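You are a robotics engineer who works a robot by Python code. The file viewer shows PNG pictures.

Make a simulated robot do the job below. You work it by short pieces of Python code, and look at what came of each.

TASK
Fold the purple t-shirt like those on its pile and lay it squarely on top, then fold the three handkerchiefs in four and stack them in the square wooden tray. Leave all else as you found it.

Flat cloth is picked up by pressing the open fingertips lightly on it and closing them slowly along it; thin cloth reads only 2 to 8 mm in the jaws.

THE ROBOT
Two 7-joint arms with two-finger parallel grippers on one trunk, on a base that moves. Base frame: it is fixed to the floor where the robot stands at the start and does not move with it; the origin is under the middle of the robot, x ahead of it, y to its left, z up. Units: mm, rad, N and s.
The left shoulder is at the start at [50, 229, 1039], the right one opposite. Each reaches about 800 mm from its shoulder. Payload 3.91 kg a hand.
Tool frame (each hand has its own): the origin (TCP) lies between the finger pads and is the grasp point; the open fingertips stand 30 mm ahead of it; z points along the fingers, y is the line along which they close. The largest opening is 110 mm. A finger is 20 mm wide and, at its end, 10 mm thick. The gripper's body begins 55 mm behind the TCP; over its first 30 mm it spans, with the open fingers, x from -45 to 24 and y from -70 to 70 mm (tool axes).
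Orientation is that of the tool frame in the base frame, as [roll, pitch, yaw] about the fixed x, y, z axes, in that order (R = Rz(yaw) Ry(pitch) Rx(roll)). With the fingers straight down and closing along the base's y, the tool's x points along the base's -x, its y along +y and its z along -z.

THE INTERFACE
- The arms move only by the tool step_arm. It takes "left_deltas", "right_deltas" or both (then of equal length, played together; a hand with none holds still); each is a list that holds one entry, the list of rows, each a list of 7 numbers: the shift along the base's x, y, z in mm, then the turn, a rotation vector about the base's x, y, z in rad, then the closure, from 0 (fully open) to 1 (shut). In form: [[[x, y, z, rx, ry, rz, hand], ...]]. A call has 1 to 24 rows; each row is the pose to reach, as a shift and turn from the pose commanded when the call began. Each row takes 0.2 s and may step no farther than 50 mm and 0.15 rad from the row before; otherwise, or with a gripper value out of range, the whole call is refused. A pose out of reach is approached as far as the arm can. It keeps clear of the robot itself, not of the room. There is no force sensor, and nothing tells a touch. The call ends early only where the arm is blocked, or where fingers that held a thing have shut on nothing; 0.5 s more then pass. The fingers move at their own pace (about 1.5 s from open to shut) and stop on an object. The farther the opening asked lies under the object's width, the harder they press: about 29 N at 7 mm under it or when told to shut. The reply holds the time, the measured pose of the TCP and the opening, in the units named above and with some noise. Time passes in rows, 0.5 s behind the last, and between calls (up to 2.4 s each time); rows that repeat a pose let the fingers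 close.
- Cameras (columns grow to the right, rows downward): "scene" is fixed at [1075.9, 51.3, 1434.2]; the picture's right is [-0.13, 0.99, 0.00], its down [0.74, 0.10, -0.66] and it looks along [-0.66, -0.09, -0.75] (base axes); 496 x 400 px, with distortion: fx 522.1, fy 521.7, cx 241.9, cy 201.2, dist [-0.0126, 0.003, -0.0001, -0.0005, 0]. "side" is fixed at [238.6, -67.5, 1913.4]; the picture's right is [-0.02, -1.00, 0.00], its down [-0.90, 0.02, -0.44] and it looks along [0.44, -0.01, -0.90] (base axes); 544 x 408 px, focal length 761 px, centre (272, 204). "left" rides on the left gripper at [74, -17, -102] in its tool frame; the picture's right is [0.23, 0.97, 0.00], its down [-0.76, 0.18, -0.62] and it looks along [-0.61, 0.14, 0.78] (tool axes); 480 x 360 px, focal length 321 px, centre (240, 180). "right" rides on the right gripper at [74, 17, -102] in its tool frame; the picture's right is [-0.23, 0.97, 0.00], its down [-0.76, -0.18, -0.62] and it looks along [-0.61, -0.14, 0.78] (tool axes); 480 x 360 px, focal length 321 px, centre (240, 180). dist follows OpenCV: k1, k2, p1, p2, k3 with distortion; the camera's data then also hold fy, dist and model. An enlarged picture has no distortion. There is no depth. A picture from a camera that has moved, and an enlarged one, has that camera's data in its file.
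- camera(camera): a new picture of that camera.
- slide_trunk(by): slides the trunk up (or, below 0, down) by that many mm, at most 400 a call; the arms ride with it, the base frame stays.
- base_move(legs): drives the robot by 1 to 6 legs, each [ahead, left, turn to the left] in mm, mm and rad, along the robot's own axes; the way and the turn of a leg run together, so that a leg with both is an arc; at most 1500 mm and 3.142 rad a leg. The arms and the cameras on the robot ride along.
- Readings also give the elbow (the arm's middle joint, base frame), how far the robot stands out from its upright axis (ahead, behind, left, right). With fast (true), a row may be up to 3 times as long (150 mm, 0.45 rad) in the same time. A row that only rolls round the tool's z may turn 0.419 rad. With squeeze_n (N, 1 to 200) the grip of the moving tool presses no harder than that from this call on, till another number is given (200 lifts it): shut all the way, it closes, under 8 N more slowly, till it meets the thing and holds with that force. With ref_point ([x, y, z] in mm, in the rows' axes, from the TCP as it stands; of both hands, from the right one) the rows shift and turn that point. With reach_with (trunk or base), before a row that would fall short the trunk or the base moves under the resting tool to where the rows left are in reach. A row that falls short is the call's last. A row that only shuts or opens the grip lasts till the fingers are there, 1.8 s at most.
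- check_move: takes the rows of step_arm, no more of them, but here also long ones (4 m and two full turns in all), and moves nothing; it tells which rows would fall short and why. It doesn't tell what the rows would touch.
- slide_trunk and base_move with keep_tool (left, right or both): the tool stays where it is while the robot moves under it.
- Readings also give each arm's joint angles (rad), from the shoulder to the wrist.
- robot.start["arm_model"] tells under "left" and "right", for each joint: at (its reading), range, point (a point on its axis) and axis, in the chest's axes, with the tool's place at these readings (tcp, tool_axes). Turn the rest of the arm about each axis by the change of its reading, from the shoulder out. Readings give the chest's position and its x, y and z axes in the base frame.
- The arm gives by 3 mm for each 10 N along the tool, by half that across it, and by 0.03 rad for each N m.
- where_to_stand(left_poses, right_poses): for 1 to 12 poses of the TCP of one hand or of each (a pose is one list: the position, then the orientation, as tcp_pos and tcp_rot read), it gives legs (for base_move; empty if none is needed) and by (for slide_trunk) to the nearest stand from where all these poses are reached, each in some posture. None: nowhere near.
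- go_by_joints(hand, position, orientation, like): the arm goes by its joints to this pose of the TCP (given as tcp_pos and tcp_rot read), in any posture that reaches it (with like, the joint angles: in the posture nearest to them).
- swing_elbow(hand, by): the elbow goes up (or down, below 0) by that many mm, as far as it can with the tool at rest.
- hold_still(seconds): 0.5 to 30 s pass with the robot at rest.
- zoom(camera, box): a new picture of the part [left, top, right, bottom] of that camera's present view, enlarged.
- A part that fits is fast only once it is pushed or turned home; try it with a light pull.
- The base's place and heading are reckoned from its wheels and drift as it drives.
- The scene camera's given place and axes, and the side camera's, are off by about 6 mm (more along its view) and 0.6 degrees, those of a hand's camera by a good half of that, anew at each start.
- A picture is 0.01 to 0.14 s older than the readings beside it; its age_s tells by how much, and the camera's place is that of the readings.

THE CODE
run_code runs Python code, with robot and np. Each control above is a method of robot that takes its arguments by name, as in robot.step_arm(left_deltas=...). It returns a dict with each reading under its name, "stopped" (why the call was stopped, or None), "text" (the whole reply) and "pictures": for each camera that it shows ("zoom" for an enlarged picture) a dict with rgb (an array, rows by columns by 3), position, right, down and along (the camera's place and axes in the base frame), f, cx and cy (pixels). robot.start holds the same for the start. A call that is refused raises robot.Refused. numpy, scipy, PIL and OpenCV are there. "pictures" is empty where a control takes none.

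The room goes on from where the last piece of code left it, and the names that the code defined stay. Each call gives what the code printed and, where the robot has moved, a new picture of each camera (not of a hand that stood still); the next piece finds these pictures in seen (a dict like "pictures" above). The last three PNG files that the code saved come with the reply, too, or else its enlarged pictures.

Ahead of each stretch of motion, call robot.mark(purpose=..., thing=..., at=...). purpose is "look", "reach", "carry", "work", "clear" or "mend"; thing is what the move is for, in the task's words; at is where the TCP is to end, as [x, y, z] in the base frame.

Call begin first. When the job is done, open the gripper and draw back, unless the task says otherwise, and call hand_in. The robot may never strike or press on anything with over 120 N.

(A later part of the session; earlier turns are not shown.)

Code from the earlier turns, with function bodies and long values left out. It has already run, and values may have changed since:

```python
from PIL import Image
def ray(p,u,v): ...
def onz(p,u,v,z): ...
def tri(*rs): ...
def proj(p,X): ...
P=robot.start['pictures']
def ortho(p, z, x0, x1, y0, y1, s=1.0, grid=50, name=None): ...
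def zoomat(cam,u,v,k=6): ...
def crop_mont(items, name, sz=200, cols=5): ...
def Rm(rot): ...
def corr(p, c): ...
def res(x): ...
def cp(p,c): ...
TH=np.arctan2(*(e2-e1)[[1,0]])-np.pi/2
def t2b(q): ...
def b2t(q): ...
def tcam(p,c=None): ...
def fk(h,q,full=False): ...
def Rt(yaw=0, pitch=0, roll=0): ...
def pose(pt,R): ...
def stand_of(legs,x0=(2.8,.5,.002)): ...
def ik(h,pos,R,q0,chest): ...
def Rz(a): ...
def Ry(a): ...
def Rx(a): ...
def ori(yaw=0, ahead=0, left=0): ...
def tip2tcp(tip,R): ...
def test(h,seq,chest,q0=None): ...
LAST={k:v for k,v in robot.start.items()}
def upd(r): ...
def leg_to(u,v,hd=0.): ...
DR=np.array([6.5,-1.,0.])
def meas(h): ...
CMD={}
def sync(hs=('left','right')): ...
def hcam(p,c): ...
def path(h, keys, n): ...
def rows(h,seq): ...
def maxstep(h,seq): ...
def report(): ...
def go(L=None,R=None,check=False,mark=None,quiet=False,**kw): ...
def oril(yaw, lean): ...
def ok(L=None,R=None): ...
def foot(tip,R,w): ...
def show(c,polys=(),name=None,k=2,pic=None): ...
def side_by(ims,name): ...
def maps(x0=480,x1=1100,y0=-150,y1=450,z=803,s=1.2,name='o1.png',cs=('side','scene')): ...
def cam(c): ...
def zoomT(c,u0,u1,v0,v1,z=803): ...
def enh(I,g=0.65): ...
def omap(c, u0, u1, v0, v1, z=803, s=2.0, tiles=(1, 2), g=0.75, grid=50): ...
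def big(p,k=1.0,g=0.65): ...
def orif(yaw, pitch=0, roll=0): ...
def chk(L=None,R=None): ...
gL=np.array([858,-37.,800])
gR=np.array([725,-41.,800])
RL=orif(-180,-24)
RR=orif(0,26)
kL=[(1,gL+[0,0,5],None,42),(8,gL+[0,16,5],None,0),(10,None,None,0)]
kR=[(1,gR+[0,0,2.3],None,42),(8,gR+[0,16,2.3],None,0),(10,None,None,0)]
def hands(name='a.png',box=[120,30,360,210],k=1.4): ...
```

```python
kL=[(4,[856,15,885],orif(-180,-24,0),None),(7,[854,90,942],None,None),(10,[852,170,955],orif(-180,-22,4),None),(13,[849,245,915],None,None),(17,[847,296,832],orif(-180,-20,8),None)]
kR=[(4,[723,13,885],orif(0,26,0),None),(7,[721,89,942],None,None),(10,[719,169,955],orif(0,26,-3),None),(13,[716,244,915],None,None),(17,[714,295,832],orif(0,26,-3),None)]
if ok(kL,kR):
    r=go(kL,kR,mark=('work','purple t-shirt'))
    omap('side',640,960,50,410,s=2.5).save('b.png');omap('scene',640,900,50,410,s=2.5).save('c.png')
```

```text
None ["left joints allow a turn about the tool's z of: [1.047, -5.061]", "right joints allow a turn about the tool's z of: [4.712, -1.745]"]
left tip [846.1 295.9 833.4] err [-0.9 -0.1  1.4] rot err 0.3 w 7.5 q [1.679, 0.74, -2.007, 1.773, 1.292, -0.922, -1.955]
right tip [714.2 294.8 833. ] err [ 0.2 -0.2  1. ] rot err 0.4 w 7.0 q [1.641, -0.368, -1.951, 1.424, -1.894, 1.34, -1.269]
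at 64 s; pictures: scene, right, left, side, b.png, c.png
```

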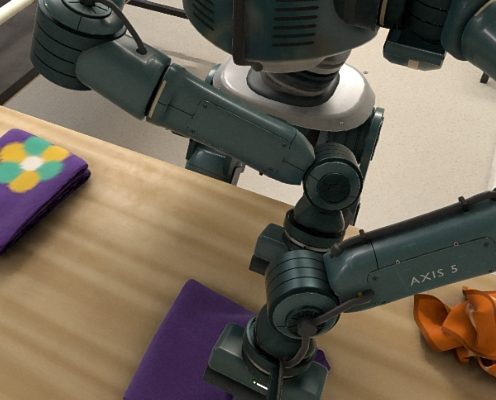

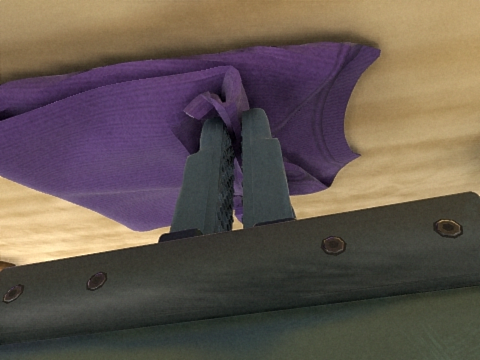

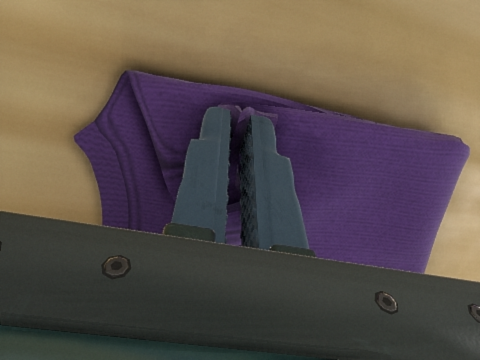

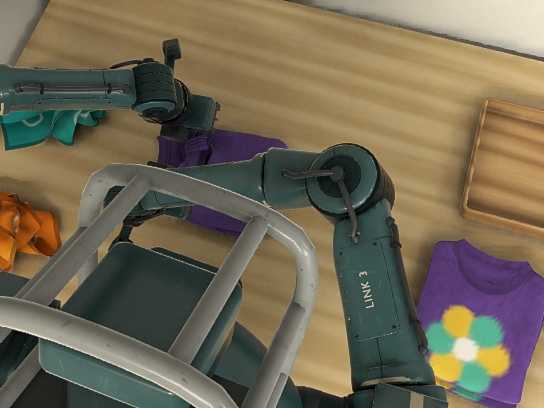

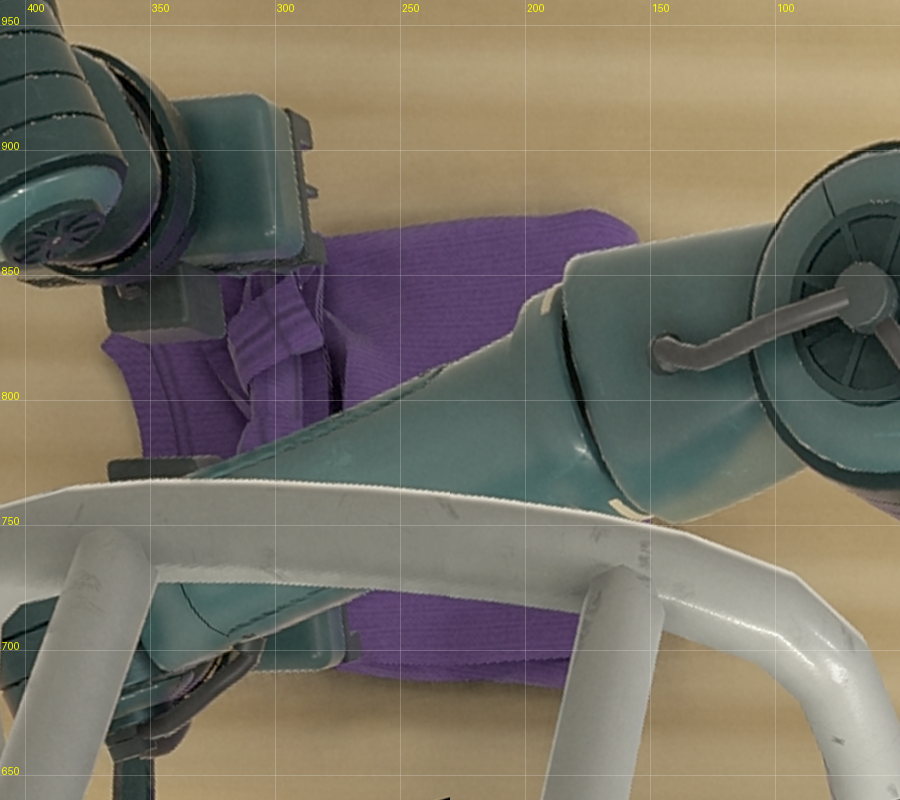

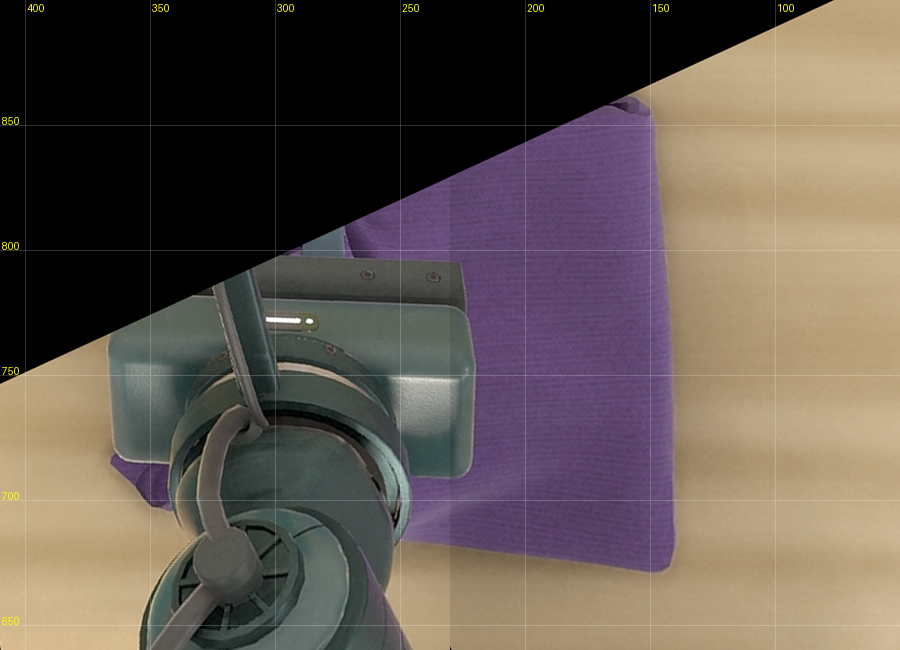

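```python
kL=[(2,[847,300,825],orif(-180,-20,8),20),(8,[847,342,824],orif(-180,-20,-6),20),(11,[849,325,885],orif(-180,-20,0),30),(16,[852,185,890],orif(-180,-20,0),46)]
kR=[(2,[714,299,826],orif(0,26,0),20),(8,[714,340,825],orif(0,26,12),20),(11,[712,320,885],orif(0,26,8),30),(16,[708,178,890],orif(0,22,0),46)]
if ok(kL,kR):
    r=go(kL,kR,mark=('clear','purple t-shirt'))
    omap('side',640,960,50,410,s=2.5).save('b.png');omap('scene',640,900,50,410,s=2.5).save('c.png')
```

```text
None ["left joints allow a turn about the tool's z of: [1.222, -4.887]", "right joints allow a turn about the tool's z of: [4.538, -1.745]"]
left tip [851.6 185.2 891.1] err [-0.4  0.2  1.1] rot err 0.2 w 46.0 q [1.777, 0.361, -1.934, 1.634, 1.401, -1.173, -1.808]
right tip [708.6 177.7 890.6] err [ 0.6 -0.3  0.6] rot err 0.1 w 46.0 q [1.777, 0.072, -1.855, 1.916, -1.847, 1.358, -1.248]
at 68 s; pictures: scene, right, left, side, b.png, c.png
```

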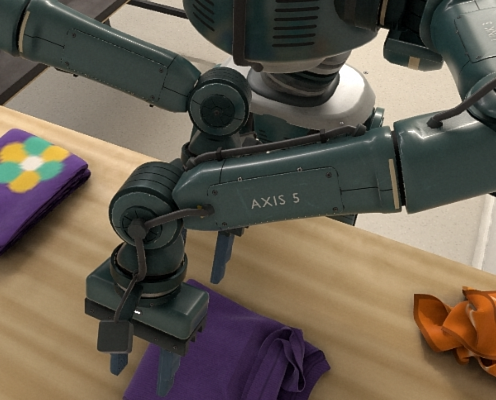

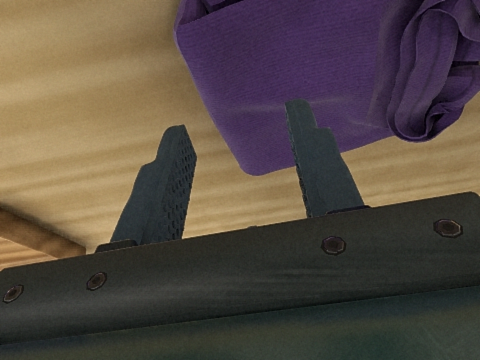

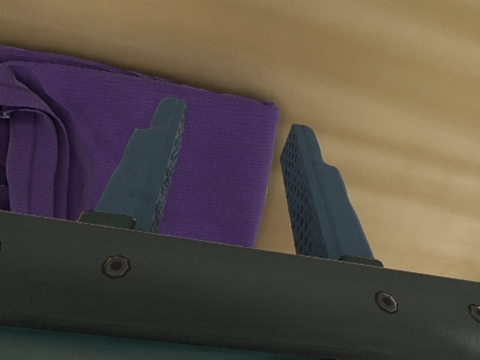

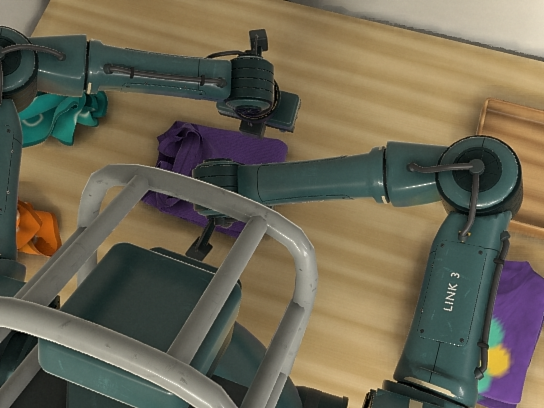

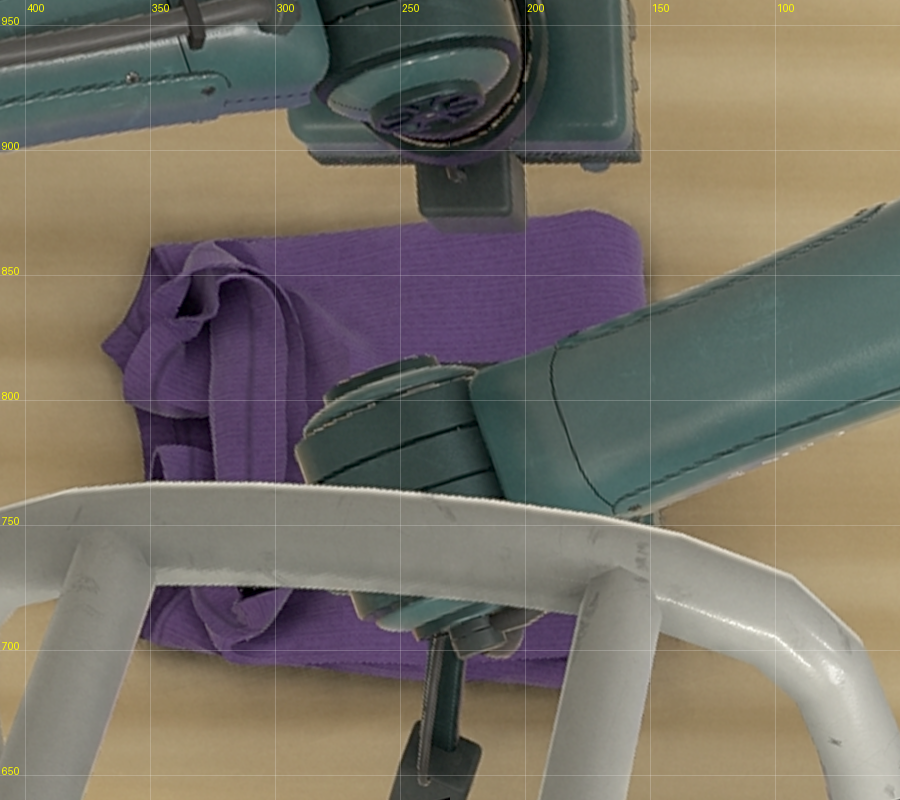

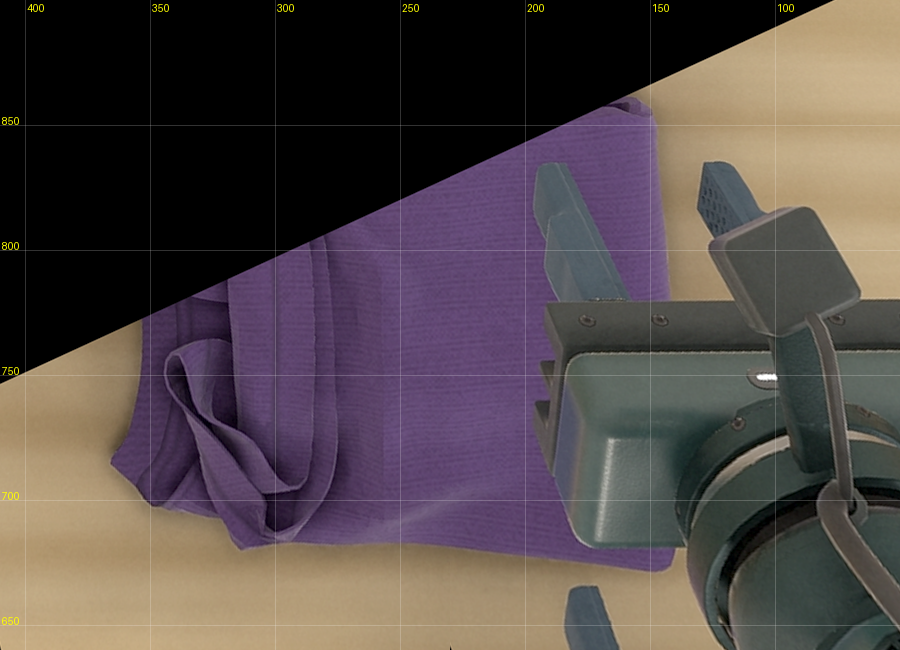

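```python
z=robot.zoom(camera='scene',box=[0,0,200,160])['pictures']['zoom'];big(z,1.6).save('a.png')
I=Image.fromarray(P['right']['rgb']).resize((960,720),Image.LANCZOS);I.save('b.png')
Sc2=hcam(P['scene'],'scene')
for zz in (0,150,400,700): print(zz,onz(Sc2,0,103,zz),onz(Sc2,97,28,zz),onz(Sc2,130,0,zz))
enh(ortho(hcam(P['side'],'side'),835,500,850,-330,-60,3,grid=25)).save('c.png')
```

```text
0 [ -206.2 -1338.5     0. ] [ -895.2 -1312.2     0. ] [-1212.8 -1316.4     0. ]
150 [  -78.9 -1159.    150. ] [ -695.8 -1135.5   150. ] [ -980.2 -1139.2   150. ]
400 [ 133.3 -859.9  400. ] [-363.4 -840.9  400. ] [-592.4 -844.   400. ]
700 [ 388. -501.  700.] [  35.5 -487.5  700. ] [-127.  -489.6  700. ]
at 68 s; pictures: a.png, b.png, c.png
```

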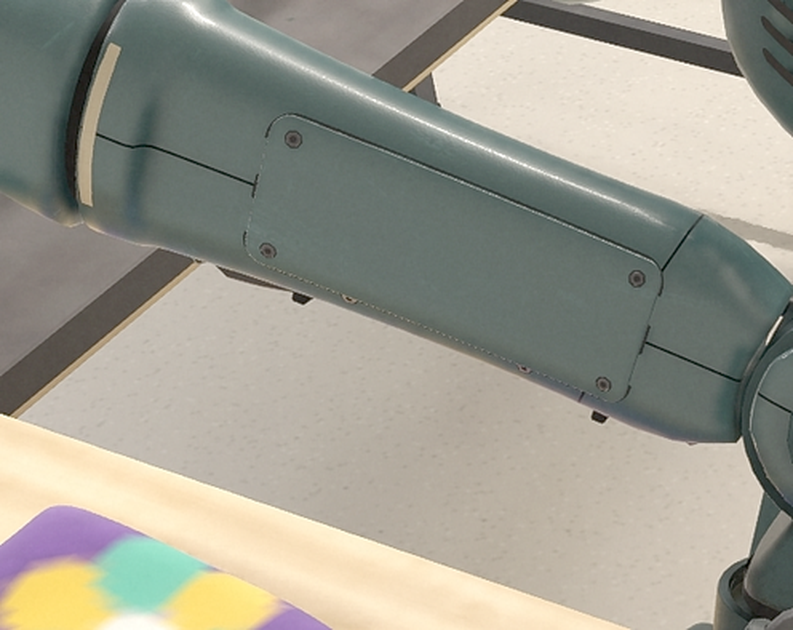

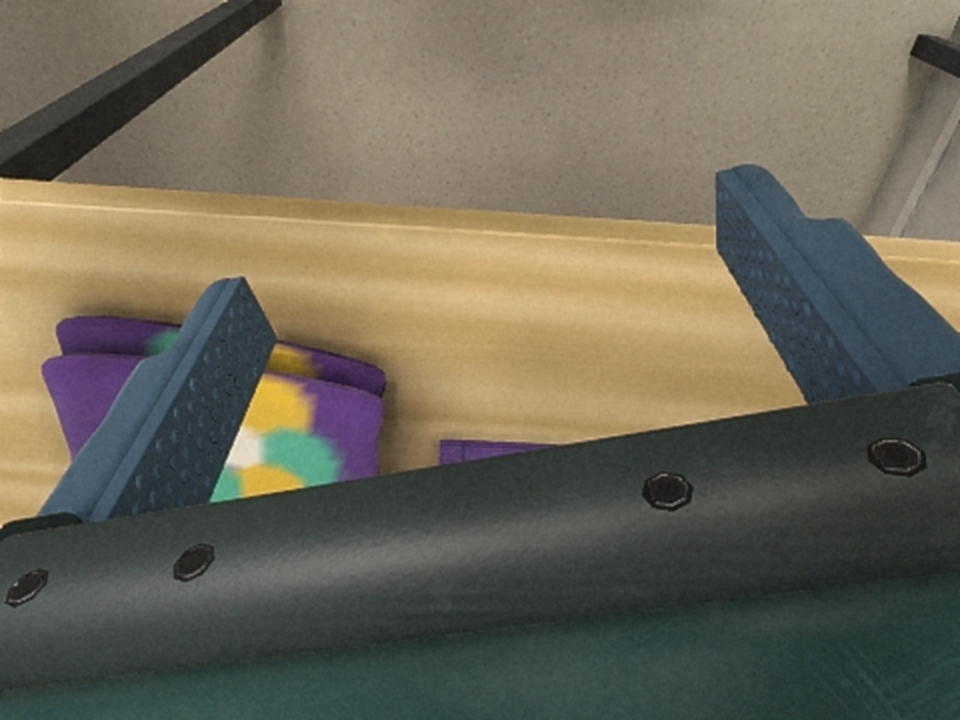

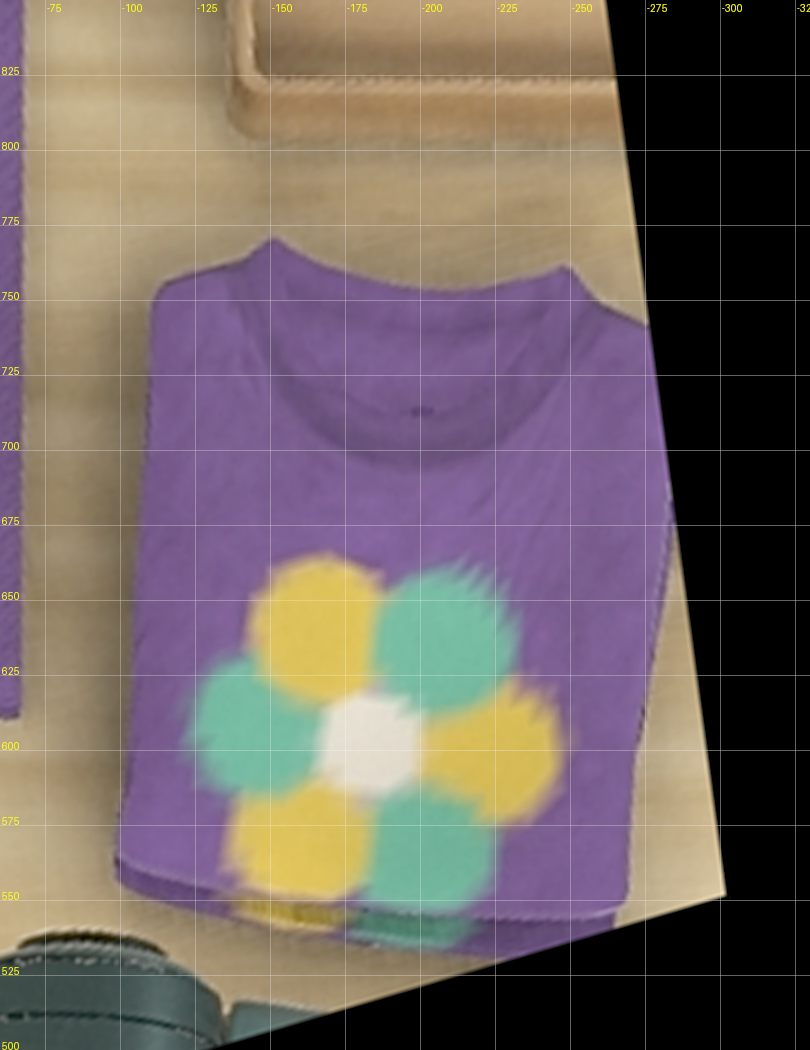

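```python
np.set_printoptions(precision=2)
for ch in ([200,-185,1128],[230,-150,1128]):
    print(ch)
    test('left',[([780,-125,1060],orif(-95,-10,0)),([640,-115,960],orif(-95,-10,15)),([570,-110,850],orif(-95,-10,35))],ch,np.array(LAST['left_joint angles']))
    test('right',[([770,-275,1060],orif(85,10,0)),([630,-265,960],orif(85,10,-15)),([557,-260,850],orif(85,10,-35))],ch,np.array(LAST['right_joint angles']))
np.set_printoptions(precision=1)
```

```text
[200, -185, 1128]
left [ 780 -125 1060] [1.92, -0.02, -1.77, 0.72, 1.81, -1.8, -0.96] 0.0
left [ 640 -115  960] [1.88, 0.39, -1.77, 1.91, 1.53, -1.53, -0.14] 0.0
left [ 570 -110  850] [1.62, 0.31, -2.01, 2.31, 0.82, -1.65, 0.5] 0.0
right [ 770 -275 1060] [1.86, 0.49, -1.57, 1.65, -1.57, 1.45, -2.98] 125.5
right [ 630 -265  960] [2.29, 0.48, -2.23, 2.16, -1.57, 0.86, -2.98] 23.8
right [ 557 -260  850] [1.85, 0.37, -2.28, 2.46, -2.52, 1.28, -2.32] 0.0
[230, -150, 1128]
left [ 780 -125 1060] [1.95, -0.03, -1.78, 0.85, 1.87, -1.79, -0.82] 0.0
left [ 640 -115  960] [1.93, 0.28, -1.79, 1.93, 1.59, -1.51, -0.01] 0.0
left [ 570 -110  850] [1.68, 0.1, -2.04, 2.29, 0.94, -1.65, 0.67] 0.0
right [ 770 -275 1060] [1.76, 0.58, -1.39, 1.74, -1.57, 1.63, -2.98] 120.7
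right [ 630 -265  960] [2.44, 0.53, -2.39, 2.3, -1.57, 0.76, -2.98] 21.8
right [ 557 -260  850] [2.01, 0.23, -2.47, 2.49, -2.52, 1.14, -2.11] 26.9
at 68 s; pictures: none, as the robot has not moved
```

```python
ch=[200,-185,1128]
test('left',[([780,-125,1060],orif(-95,3,0)),([640,-115,960],orif(-95,3,15)),([570,-110,850],orif(-95,3,35))],ch,np.array(LAST['left_joint angles']))
test('right',[([770,-275,1060],orif(-95,-15,0)),([630,-265,960],orif(-95,-15,15)),([557,-260,850],orif(-95,-15,35))],ch,np.array(LAST['right_joint angles']))
gL=np.array([848,166.5,800]);gR=np.array([701,158.5,800]);RL=orif(-177,3,-6);RR=orif(-177,-15,-6)
kL=[(8,[862,178,880],orif(-177,4,-3),40),(22,gL+[2,0,40],RL,40)]
kR=[(11,[690,165,875],Ry(-20)@orif(-88,0,0),40),(22,gR+[-2,0,40],RR,40)]
chk(kL,kR)
```

```text
left [ 780 -125 1060] [1.91, 0.13, -1.71, 0.83, 1.93, -1.69, -0.95] 0.0
left [ 640 -115  960] [1.84, 0.56, -1.73, 1.99, 1.53, -1.36, -0.23] 0.0
left [ 570 -110  850] [1.51, 0.56, -1.94, 2.41, 0.62, -1.47, 0.32] 0.0
right [ 770 -275 1060] [1.83, 0.39, -1.54, 1.1, -1.24, 1.6, -0.73] 0.0
right [ 630 -265  960] [1.69, 0.73, -1.57, 2.11, -1.69, 1.3, -0.12] 0.0
right [ 557 -260  850] [1.31, 0.7, -1.82, 2.49, -2.68, 1.45, 0.34] 0.0
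{'left': (np.float64(4.5), 0.053), 'right': (np.float64(4.6), 0.145)} every row is in reach
at 68 s; pictures: scene, side
```

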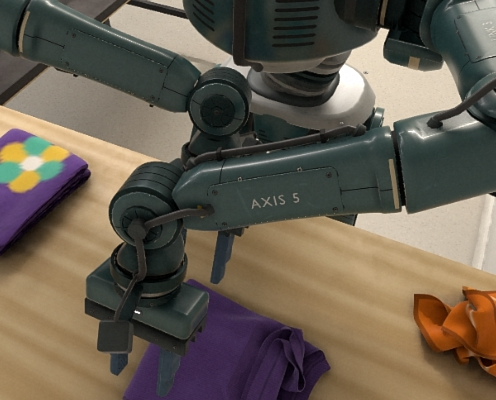

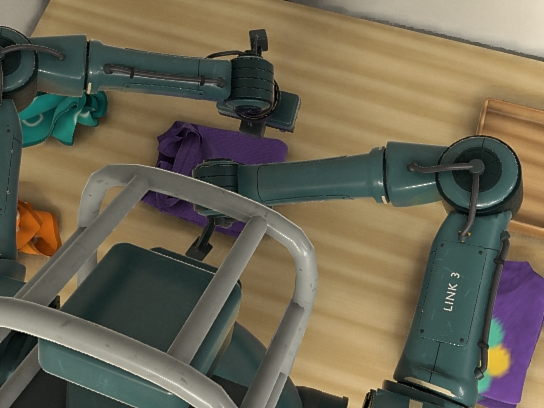

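```python
kL=[(8,[862,178,880],orif(-177,4,-3),40),(20,gL+[2,0,45],RL,40),(24,gL+[0,0,7.5],None,None)]
kR=[(11,[690,165,875],Ry(-20)@orif(-88,0,0),40),(22,gR+[-1,0,22],RR,40),(24,gR+[0,0,4.5],None,None)]
if ok(kL,kR):
    r=go(kL,kR,mark=('reach','purple t-shirt'));hands()
```

```text
None ["left joints allow a turn about the tool's z of: [0.873, -5.236]", "right joints allow a turn about the tool's z of: [1.92, -5.061]"]
left tip [847.5 166.2 809.3] err [-0.5 -0.3  1.8] rot err 0.1 w 40.0 q [1.543, 0.091, -1.899, 1.049, 1.702, -1.388, -2.136]
right tip [701.  158.2 805.2] err [ 0.  -0.3  0.7] rot err 0.3 w 40.0 q [1.229, 0.279, -1.609, 1.923, -2.194, 1.464, 1.623]
at 74 s; pictures: scene, right, left, side, a.png
```

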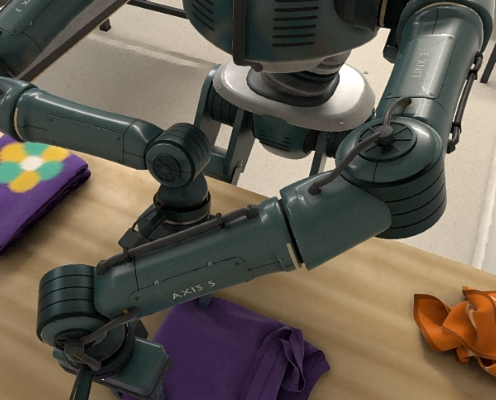

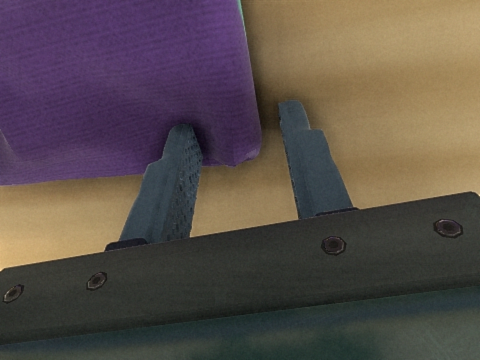

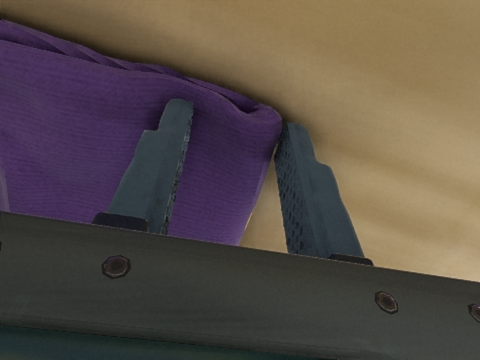

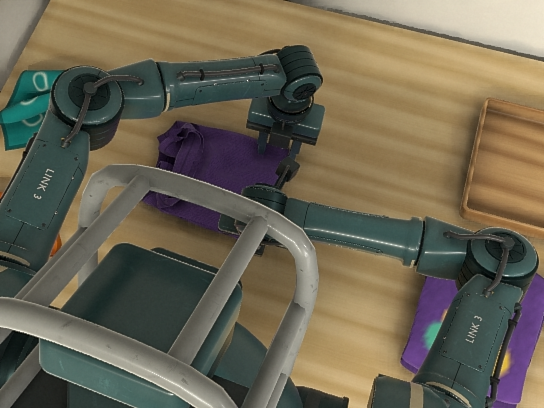

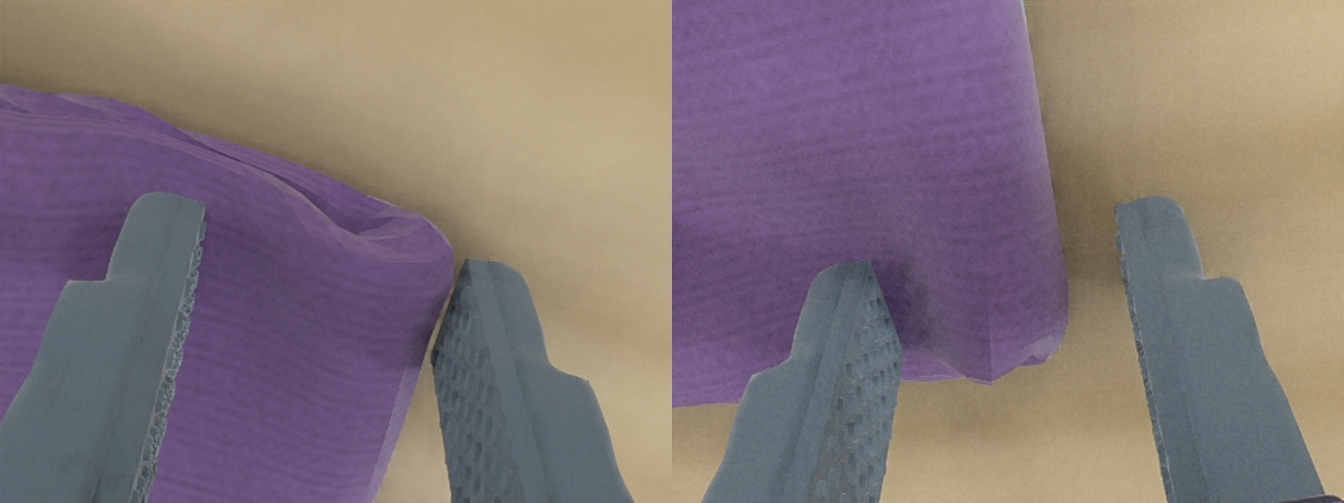

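```python
print(LAST['time_s']); report(); print({h:(c[0],c[2]) for h,c in CMD.items()},gL,gR)
for c in('left','right'): print(c,cam(c)['position'],seen[c]['position'])
hands()
```

```text
73.5
left tip [847.5 166.2 809.3] err [-0.5 -0.3  1.8] rot err 0.1 w 40.0 q [1.543, 0.091, -1.899, 1.049, 1.702, -1.388, -2.136]
right tip [701.  158.2 805.2] err [ 0.  -0.3  0.7] rot err 0.3 w 40.0 q [1.229, 0.279, -1.609, 1.923, -2.194, 1.464, 1.623]
{'left': (array([848. , 166.5, 807.5]), np.float64(40.0)), 'right': (array([701. , 158.5, 804.5]), np.float64(40.0))} [848.  166.5 800. ] [701.  158.5 800. ]
left [ 930.7 -111.1  938.4] [ 930.7 -111.1  938.4]
right [738.1 -99.5 949.1] [738.1 -99.5 949.1]
at 74 s; pictures: a.png
```

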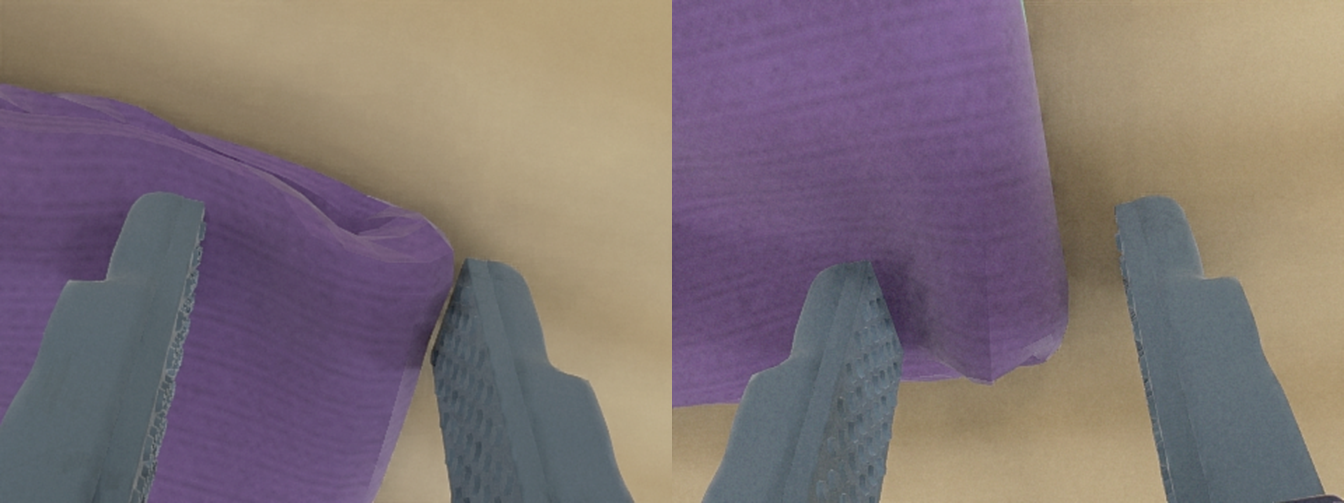

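```python
kL=[(1,gL+[0,0,5],None,40),(7,gL+[0,12,5],None,0),(9,None,None,0)]
kR=[(1,gR+[0,0,4],None,40),(7,gR+[0,14,4.2],None,0),(9,None,None,0)]
r=go(kL,kR,mark=('work','purple t-shirt'));hands()
omap('scene',640,900,50,410,s=2.5).save('c.png')
```

```text
None ["left joints allow a turn about the tool's z of: [0.873, -5.236]", "right joints allow a turn about the tool's z of: [1.92, -4.887]"]
left tip [847.3 175.1 810.1] err [-0.7 -3.4  5.1] rot err 0.3 w 8.3 q [1.545, 0.119, -1.916, 1.075, 1.705, -1.365, -2.142]
right tip [701.3 172.  807.1] err [ 0.3 -0.5  2.9] rot err 0.3 w 7.8 q [1.232, 0.23, -1.623, 1.88, -2.196, 1.457, 1.634]
at 81 s; pictures: scene, right, left, side, a.png, c.png
```

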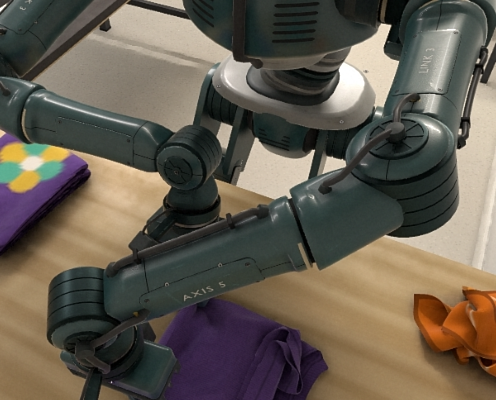

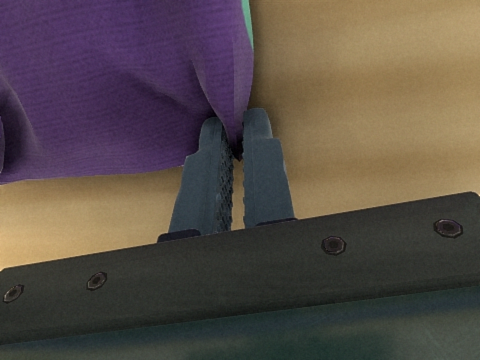

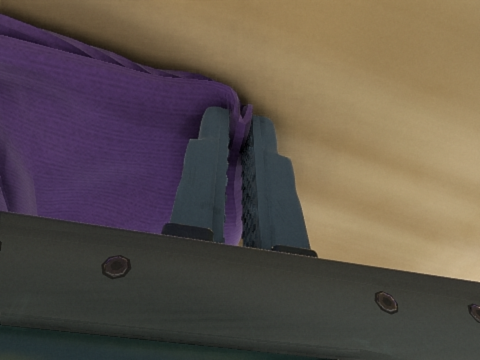

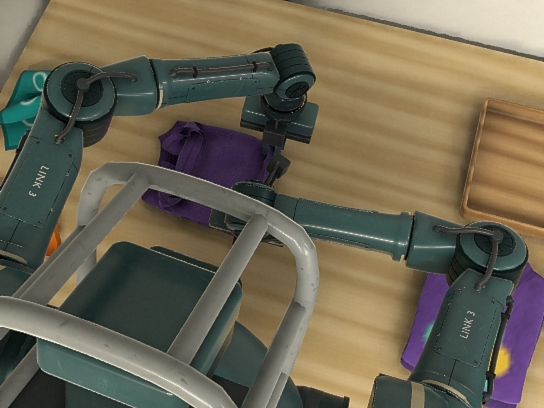

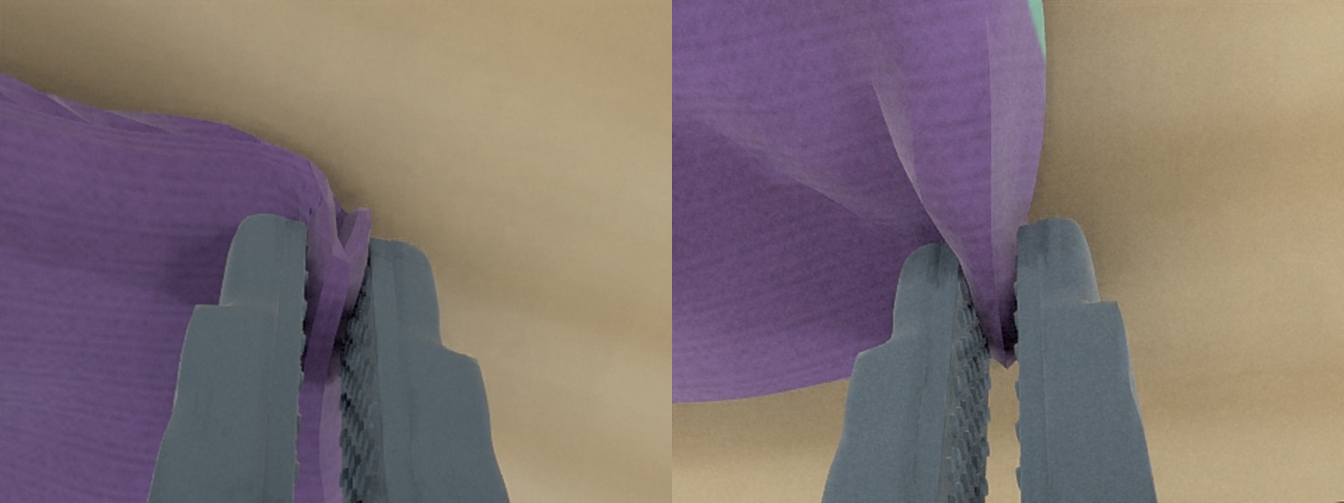

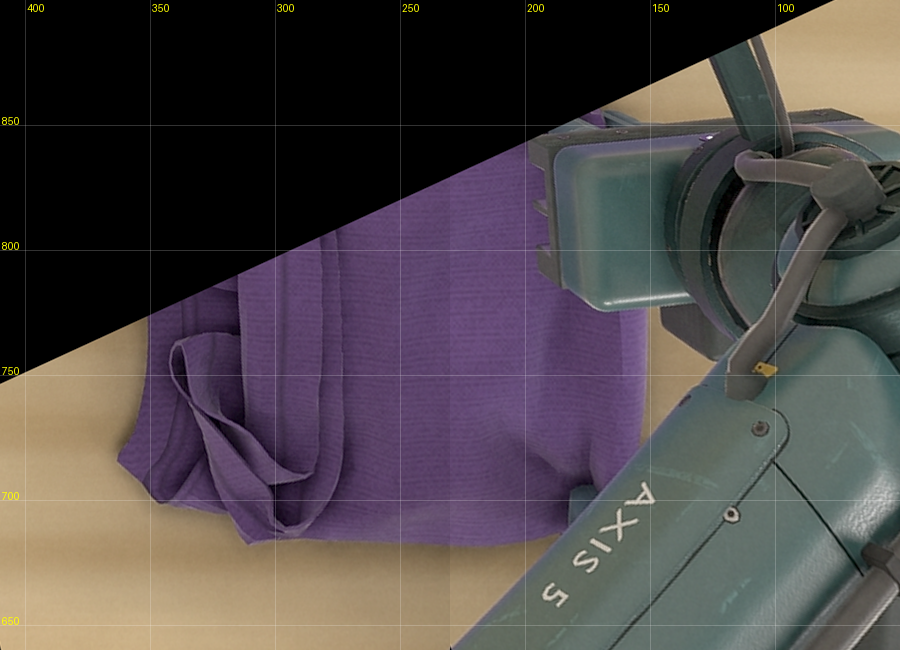

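```python
def pair(C,a,half):
    d=np.array([np.cos(np.radians(a)),np.sin(np.radians(a)),0]);return np.array(C,float)+half*d,np.array(C,float)-half*d
HALF=74.5
kL=[];kR=[]
for n,C,a,ro in[(4,[774.5,190,880],2.4,-4),(9,[774.5,215,1010],2.4,0),(12,[785,205,1065],12,2),(18,[820,165,1080],50,6),(24,[850,130,1080],85,10)]:
    l,r_=pair(C,a,HALF);kL.append((n,l,orif(a-180,3,ro),None));kR.append((n,r_,orif(a-180,-15,ro),None))
if ok(kL,kR):
    r=go(kL,kR,mark=('carry','purple t-shirt'))
    big(cam('scene'),1.8).save('a.png');big(robot.zoom(camera='side',box=[120,0,420,225])['pictures']['zoom'],1.6).save('b.png')
```

```text
None ["left joints allow a turn about the tool's z of: [2.269, -4.014]", "right joints allow a turn about the tool's z of: [3.491, -2.443]"]
left tip [ 855.7  203.3 1080.6] err [-0.8 -0.9  0.6] rot err 0.2 w 7.3 q [2.077, 0.37, -1.824, 1.358, 1.943, -1.461, -0.717]
right tip [ 843.4   55.4 1080.4] err [-0.1 -0.4  0.4] rot err 0.2 w 7.0 q [1.721, 0.483, -1.288, 1.487, -1.501, 1.621, -0.476]
at 86 s; pictures: scene, right, left, side, a.png, b.png
```

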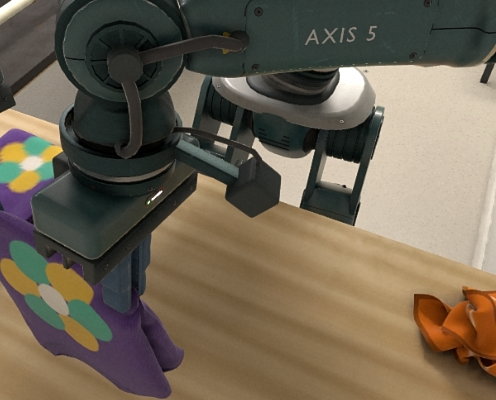

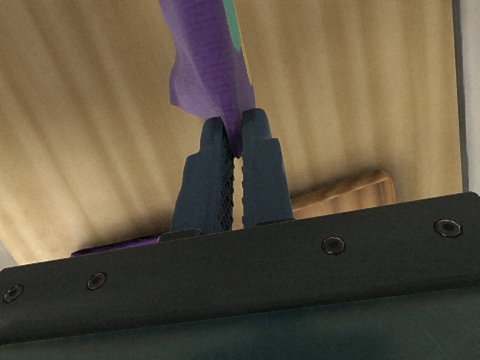

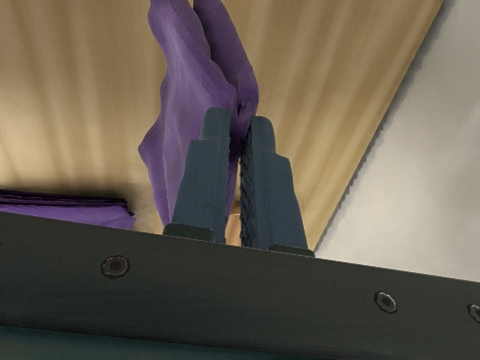

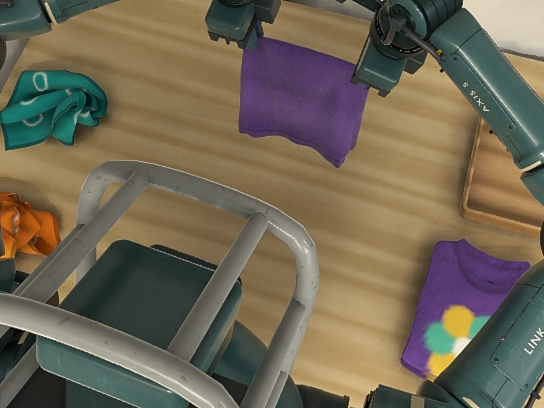

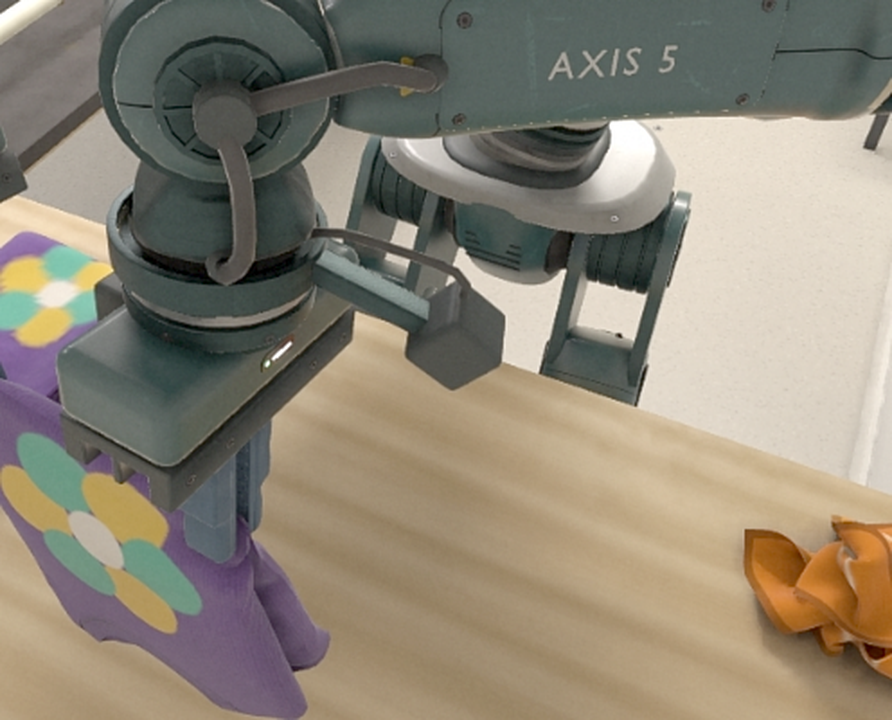

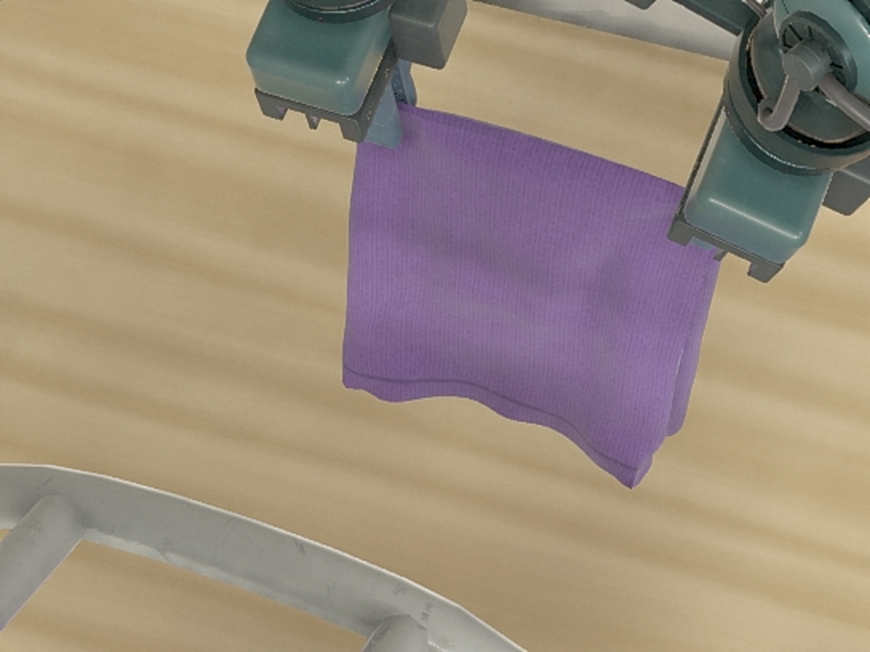

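```python
zs=robot.zoom(camera='side',box=[120,0,420,225])['pictures']['zoom'];Zs=hcam(zs,'side');Sc2=hcam(seen['scene'],'scene')
print('hem left',tri(ray(Zs,344/1.6,386/1.6),ray(Sc2,326/1.8,657/1.8)))
def onplane(p,u,v,X0,n):
    o,d=ray(p,u,v);return o+d*((np.array(X0)-o)@n)/(d@n)
n=np.array([np.cos(np.radians(-5)),np.sin(np.radians(-5)),0])
for du in(0,15): print('shoulder',onplane(Sc2,300/1.8,718/1.8,[850+du,130,0],n),'hem right',onplane(Zs,632/1.6,488/1.6,[850-2*du,130,0],n),'chest right',onplane(Zs,680/1.6,432/1.6,[850+du,130,0],n))
big(robot.zoom(camera='scene',box=[0,230,210,400])['pictures']['zoom'],1.6).save('a.png')
big(robot.zoom(camera='left',box=[80,0,380,225])['pictures']['zoom'],1.6).save('b.png')
```

```text
hem left (array([819.8, 220.6, 891.2]), [1.8, 1.8])
shoulder [858.1 222.1 887.4] hem right [844.3  64.4 815.8] chest right [842.5  44.5 891.5]
shoulder [874.5 238.8 946.4] hem right [814.   61.5 871.3] chest right [857.6  45.4 865.8]
at 87 s; pictures: a.png, b.png
```

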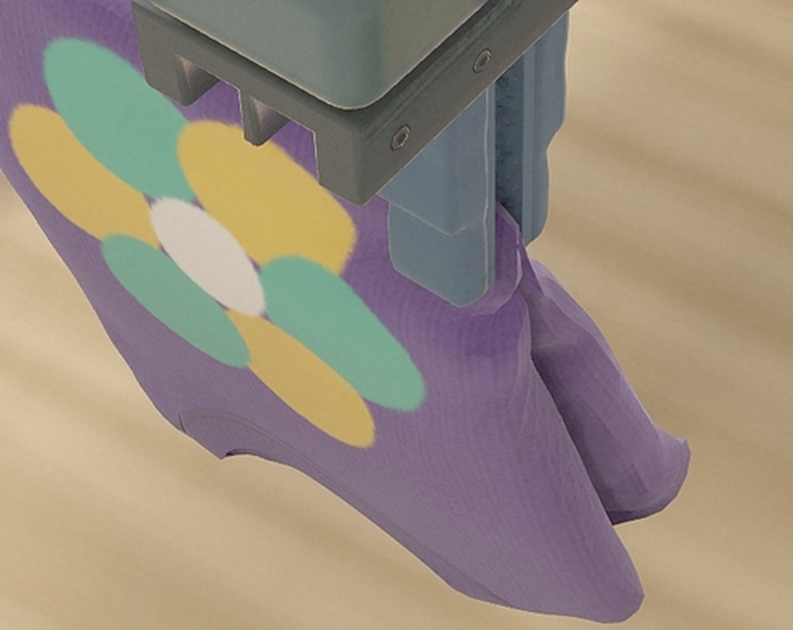

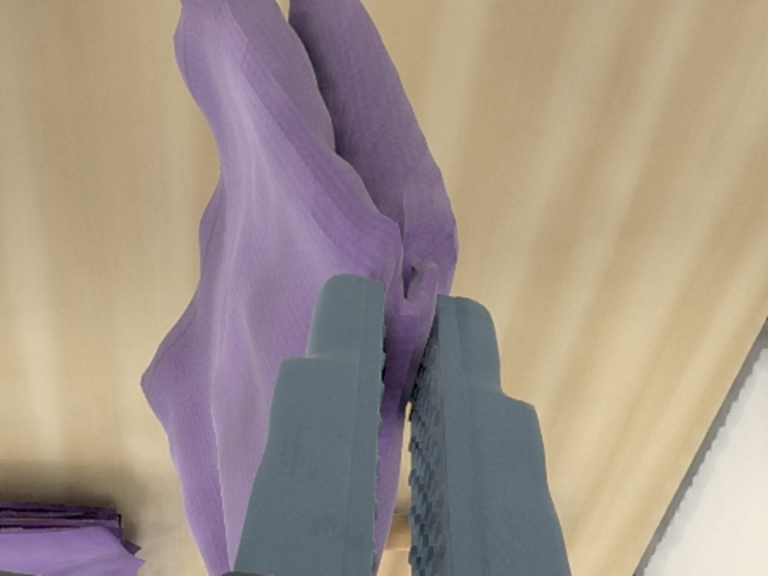

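```python
def drive(u,v,hd=0.,mark=None,**kw):
    leg=leg_to(u-DR[0],v-DR[1],hd);print('leg',np.round(leg,3).tolist())
    before={h:meas(h) for h in CMD}
    if mark:
        x,y,h0=LAST['robot x, y, heading'];sh=np.array([u,v,0])-DR-b2t([x,y,0])
        robot.mark(purpose=mark[0],thing=mark[1],at=(np.array(LAST['left_tcp_pos'])+(0 if kw else t2b(sh))).tolist())
    r=upd(robot.base_move(legs=[leg],**kw))
    for h in CMD:
        t,R=meas(h);e=before[h][0]-CMD[h][0];CMD[h][0]=t-np.array([0,0,np.clip(e[2],0,1.5)]);CMD[h][1]=R
    x,y,h0=r['robot x, y, heading'];print('stand',b2t([x,y,0])+DR,round(np.degrees(h0-TH),2),r['stopped']);report();return r
r=drive(172,-190,0,mark=('carry','purple t-shirt'))
big(cam('side'),1.8).save('a.png')
```

```text
leg [-141.114, -318.743, 0.003]
stand [ 173.1 -182.4    0. ] -0.89 None
left tip [ 718.1 -111.7 1081.5] err [0.  0.  0.6] rot err 0.0 w 7.3 q [2.077, 0.37, -1.822, 1.354, 1.943, -1.464, -0.723]
right tip [ 704.4 -259.6 1080.5] err [0.  0.  0.4] rot err 0.0 w 7.0 q [1.721, 0.482, -1.29, 1.485, -1.503, 1.62, -0.473]
at 91 s; pictures: scene, right, left, side, a.png
```

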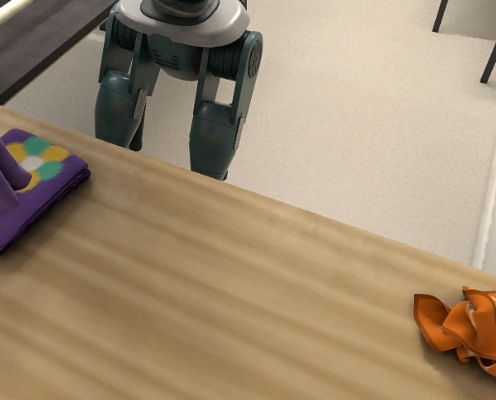

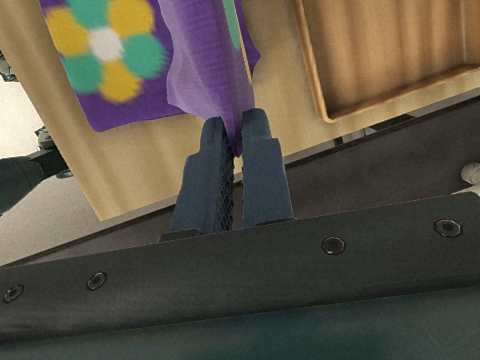

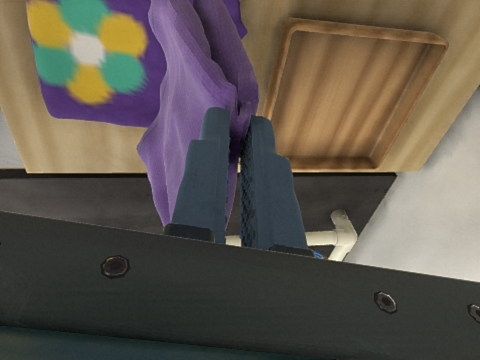

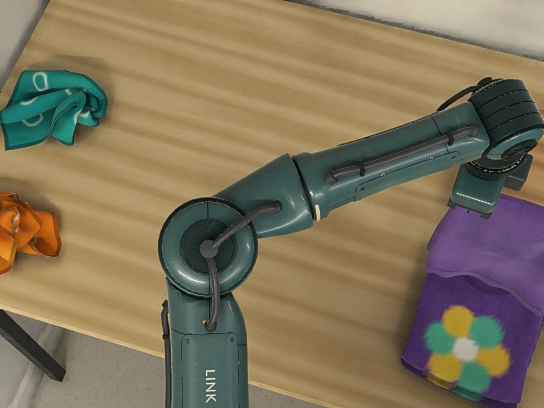

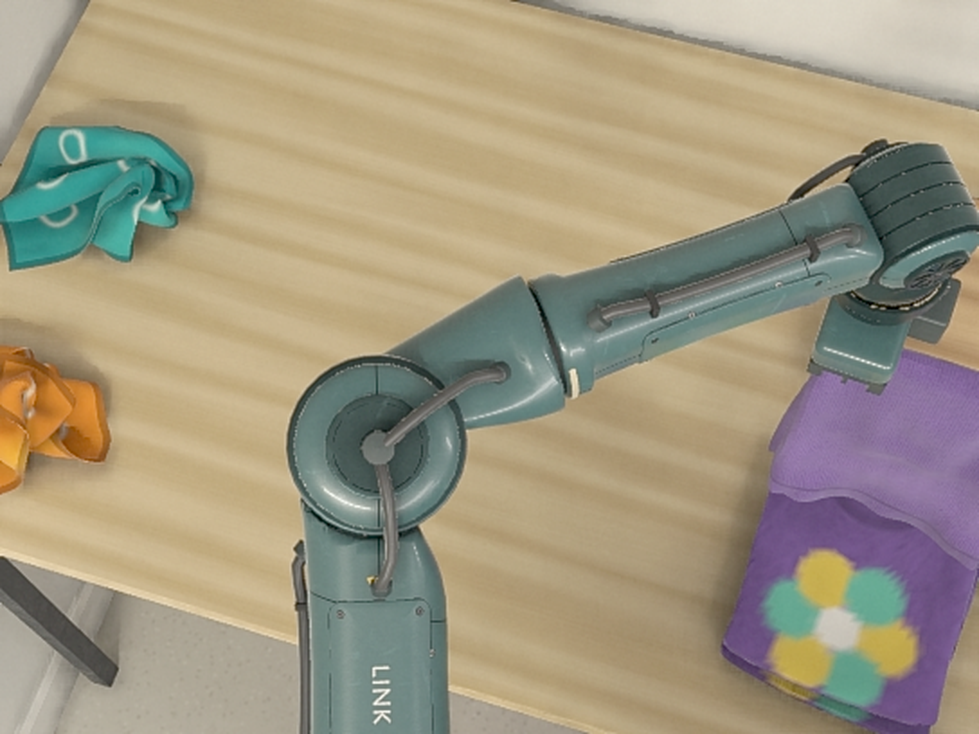

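```python
Lt=hcam(seen['left'],'left');Rr=hcam(seen['right'],'right');St=hcam(seen['side'],'side')
print('flower',onz(Lt,88,48,835),onz(Rr,103,44,835),onz(St,464.5,349,835))
side_by([enh(ortho(Lt,835,480,1100,-420,-80,1.5)),enh(ortho(Rr,835,480,1100,-420,-80,1.5)),enh(ortho(hcam(P['side'],'side'),835,480,1100,-420,-80,1.5))],'a.png')
big(robot.zoom(camera='left',box=[220,160,400,295])['pictures']['zoom'],1.5).save('b.png')
```

```text
flower [ 603.4 -177.4  835. ] [ 604.1 -178.5  835. ] [ 602.1 -182.   835. ]
at 91 s; pictures: a.png, b.png
```

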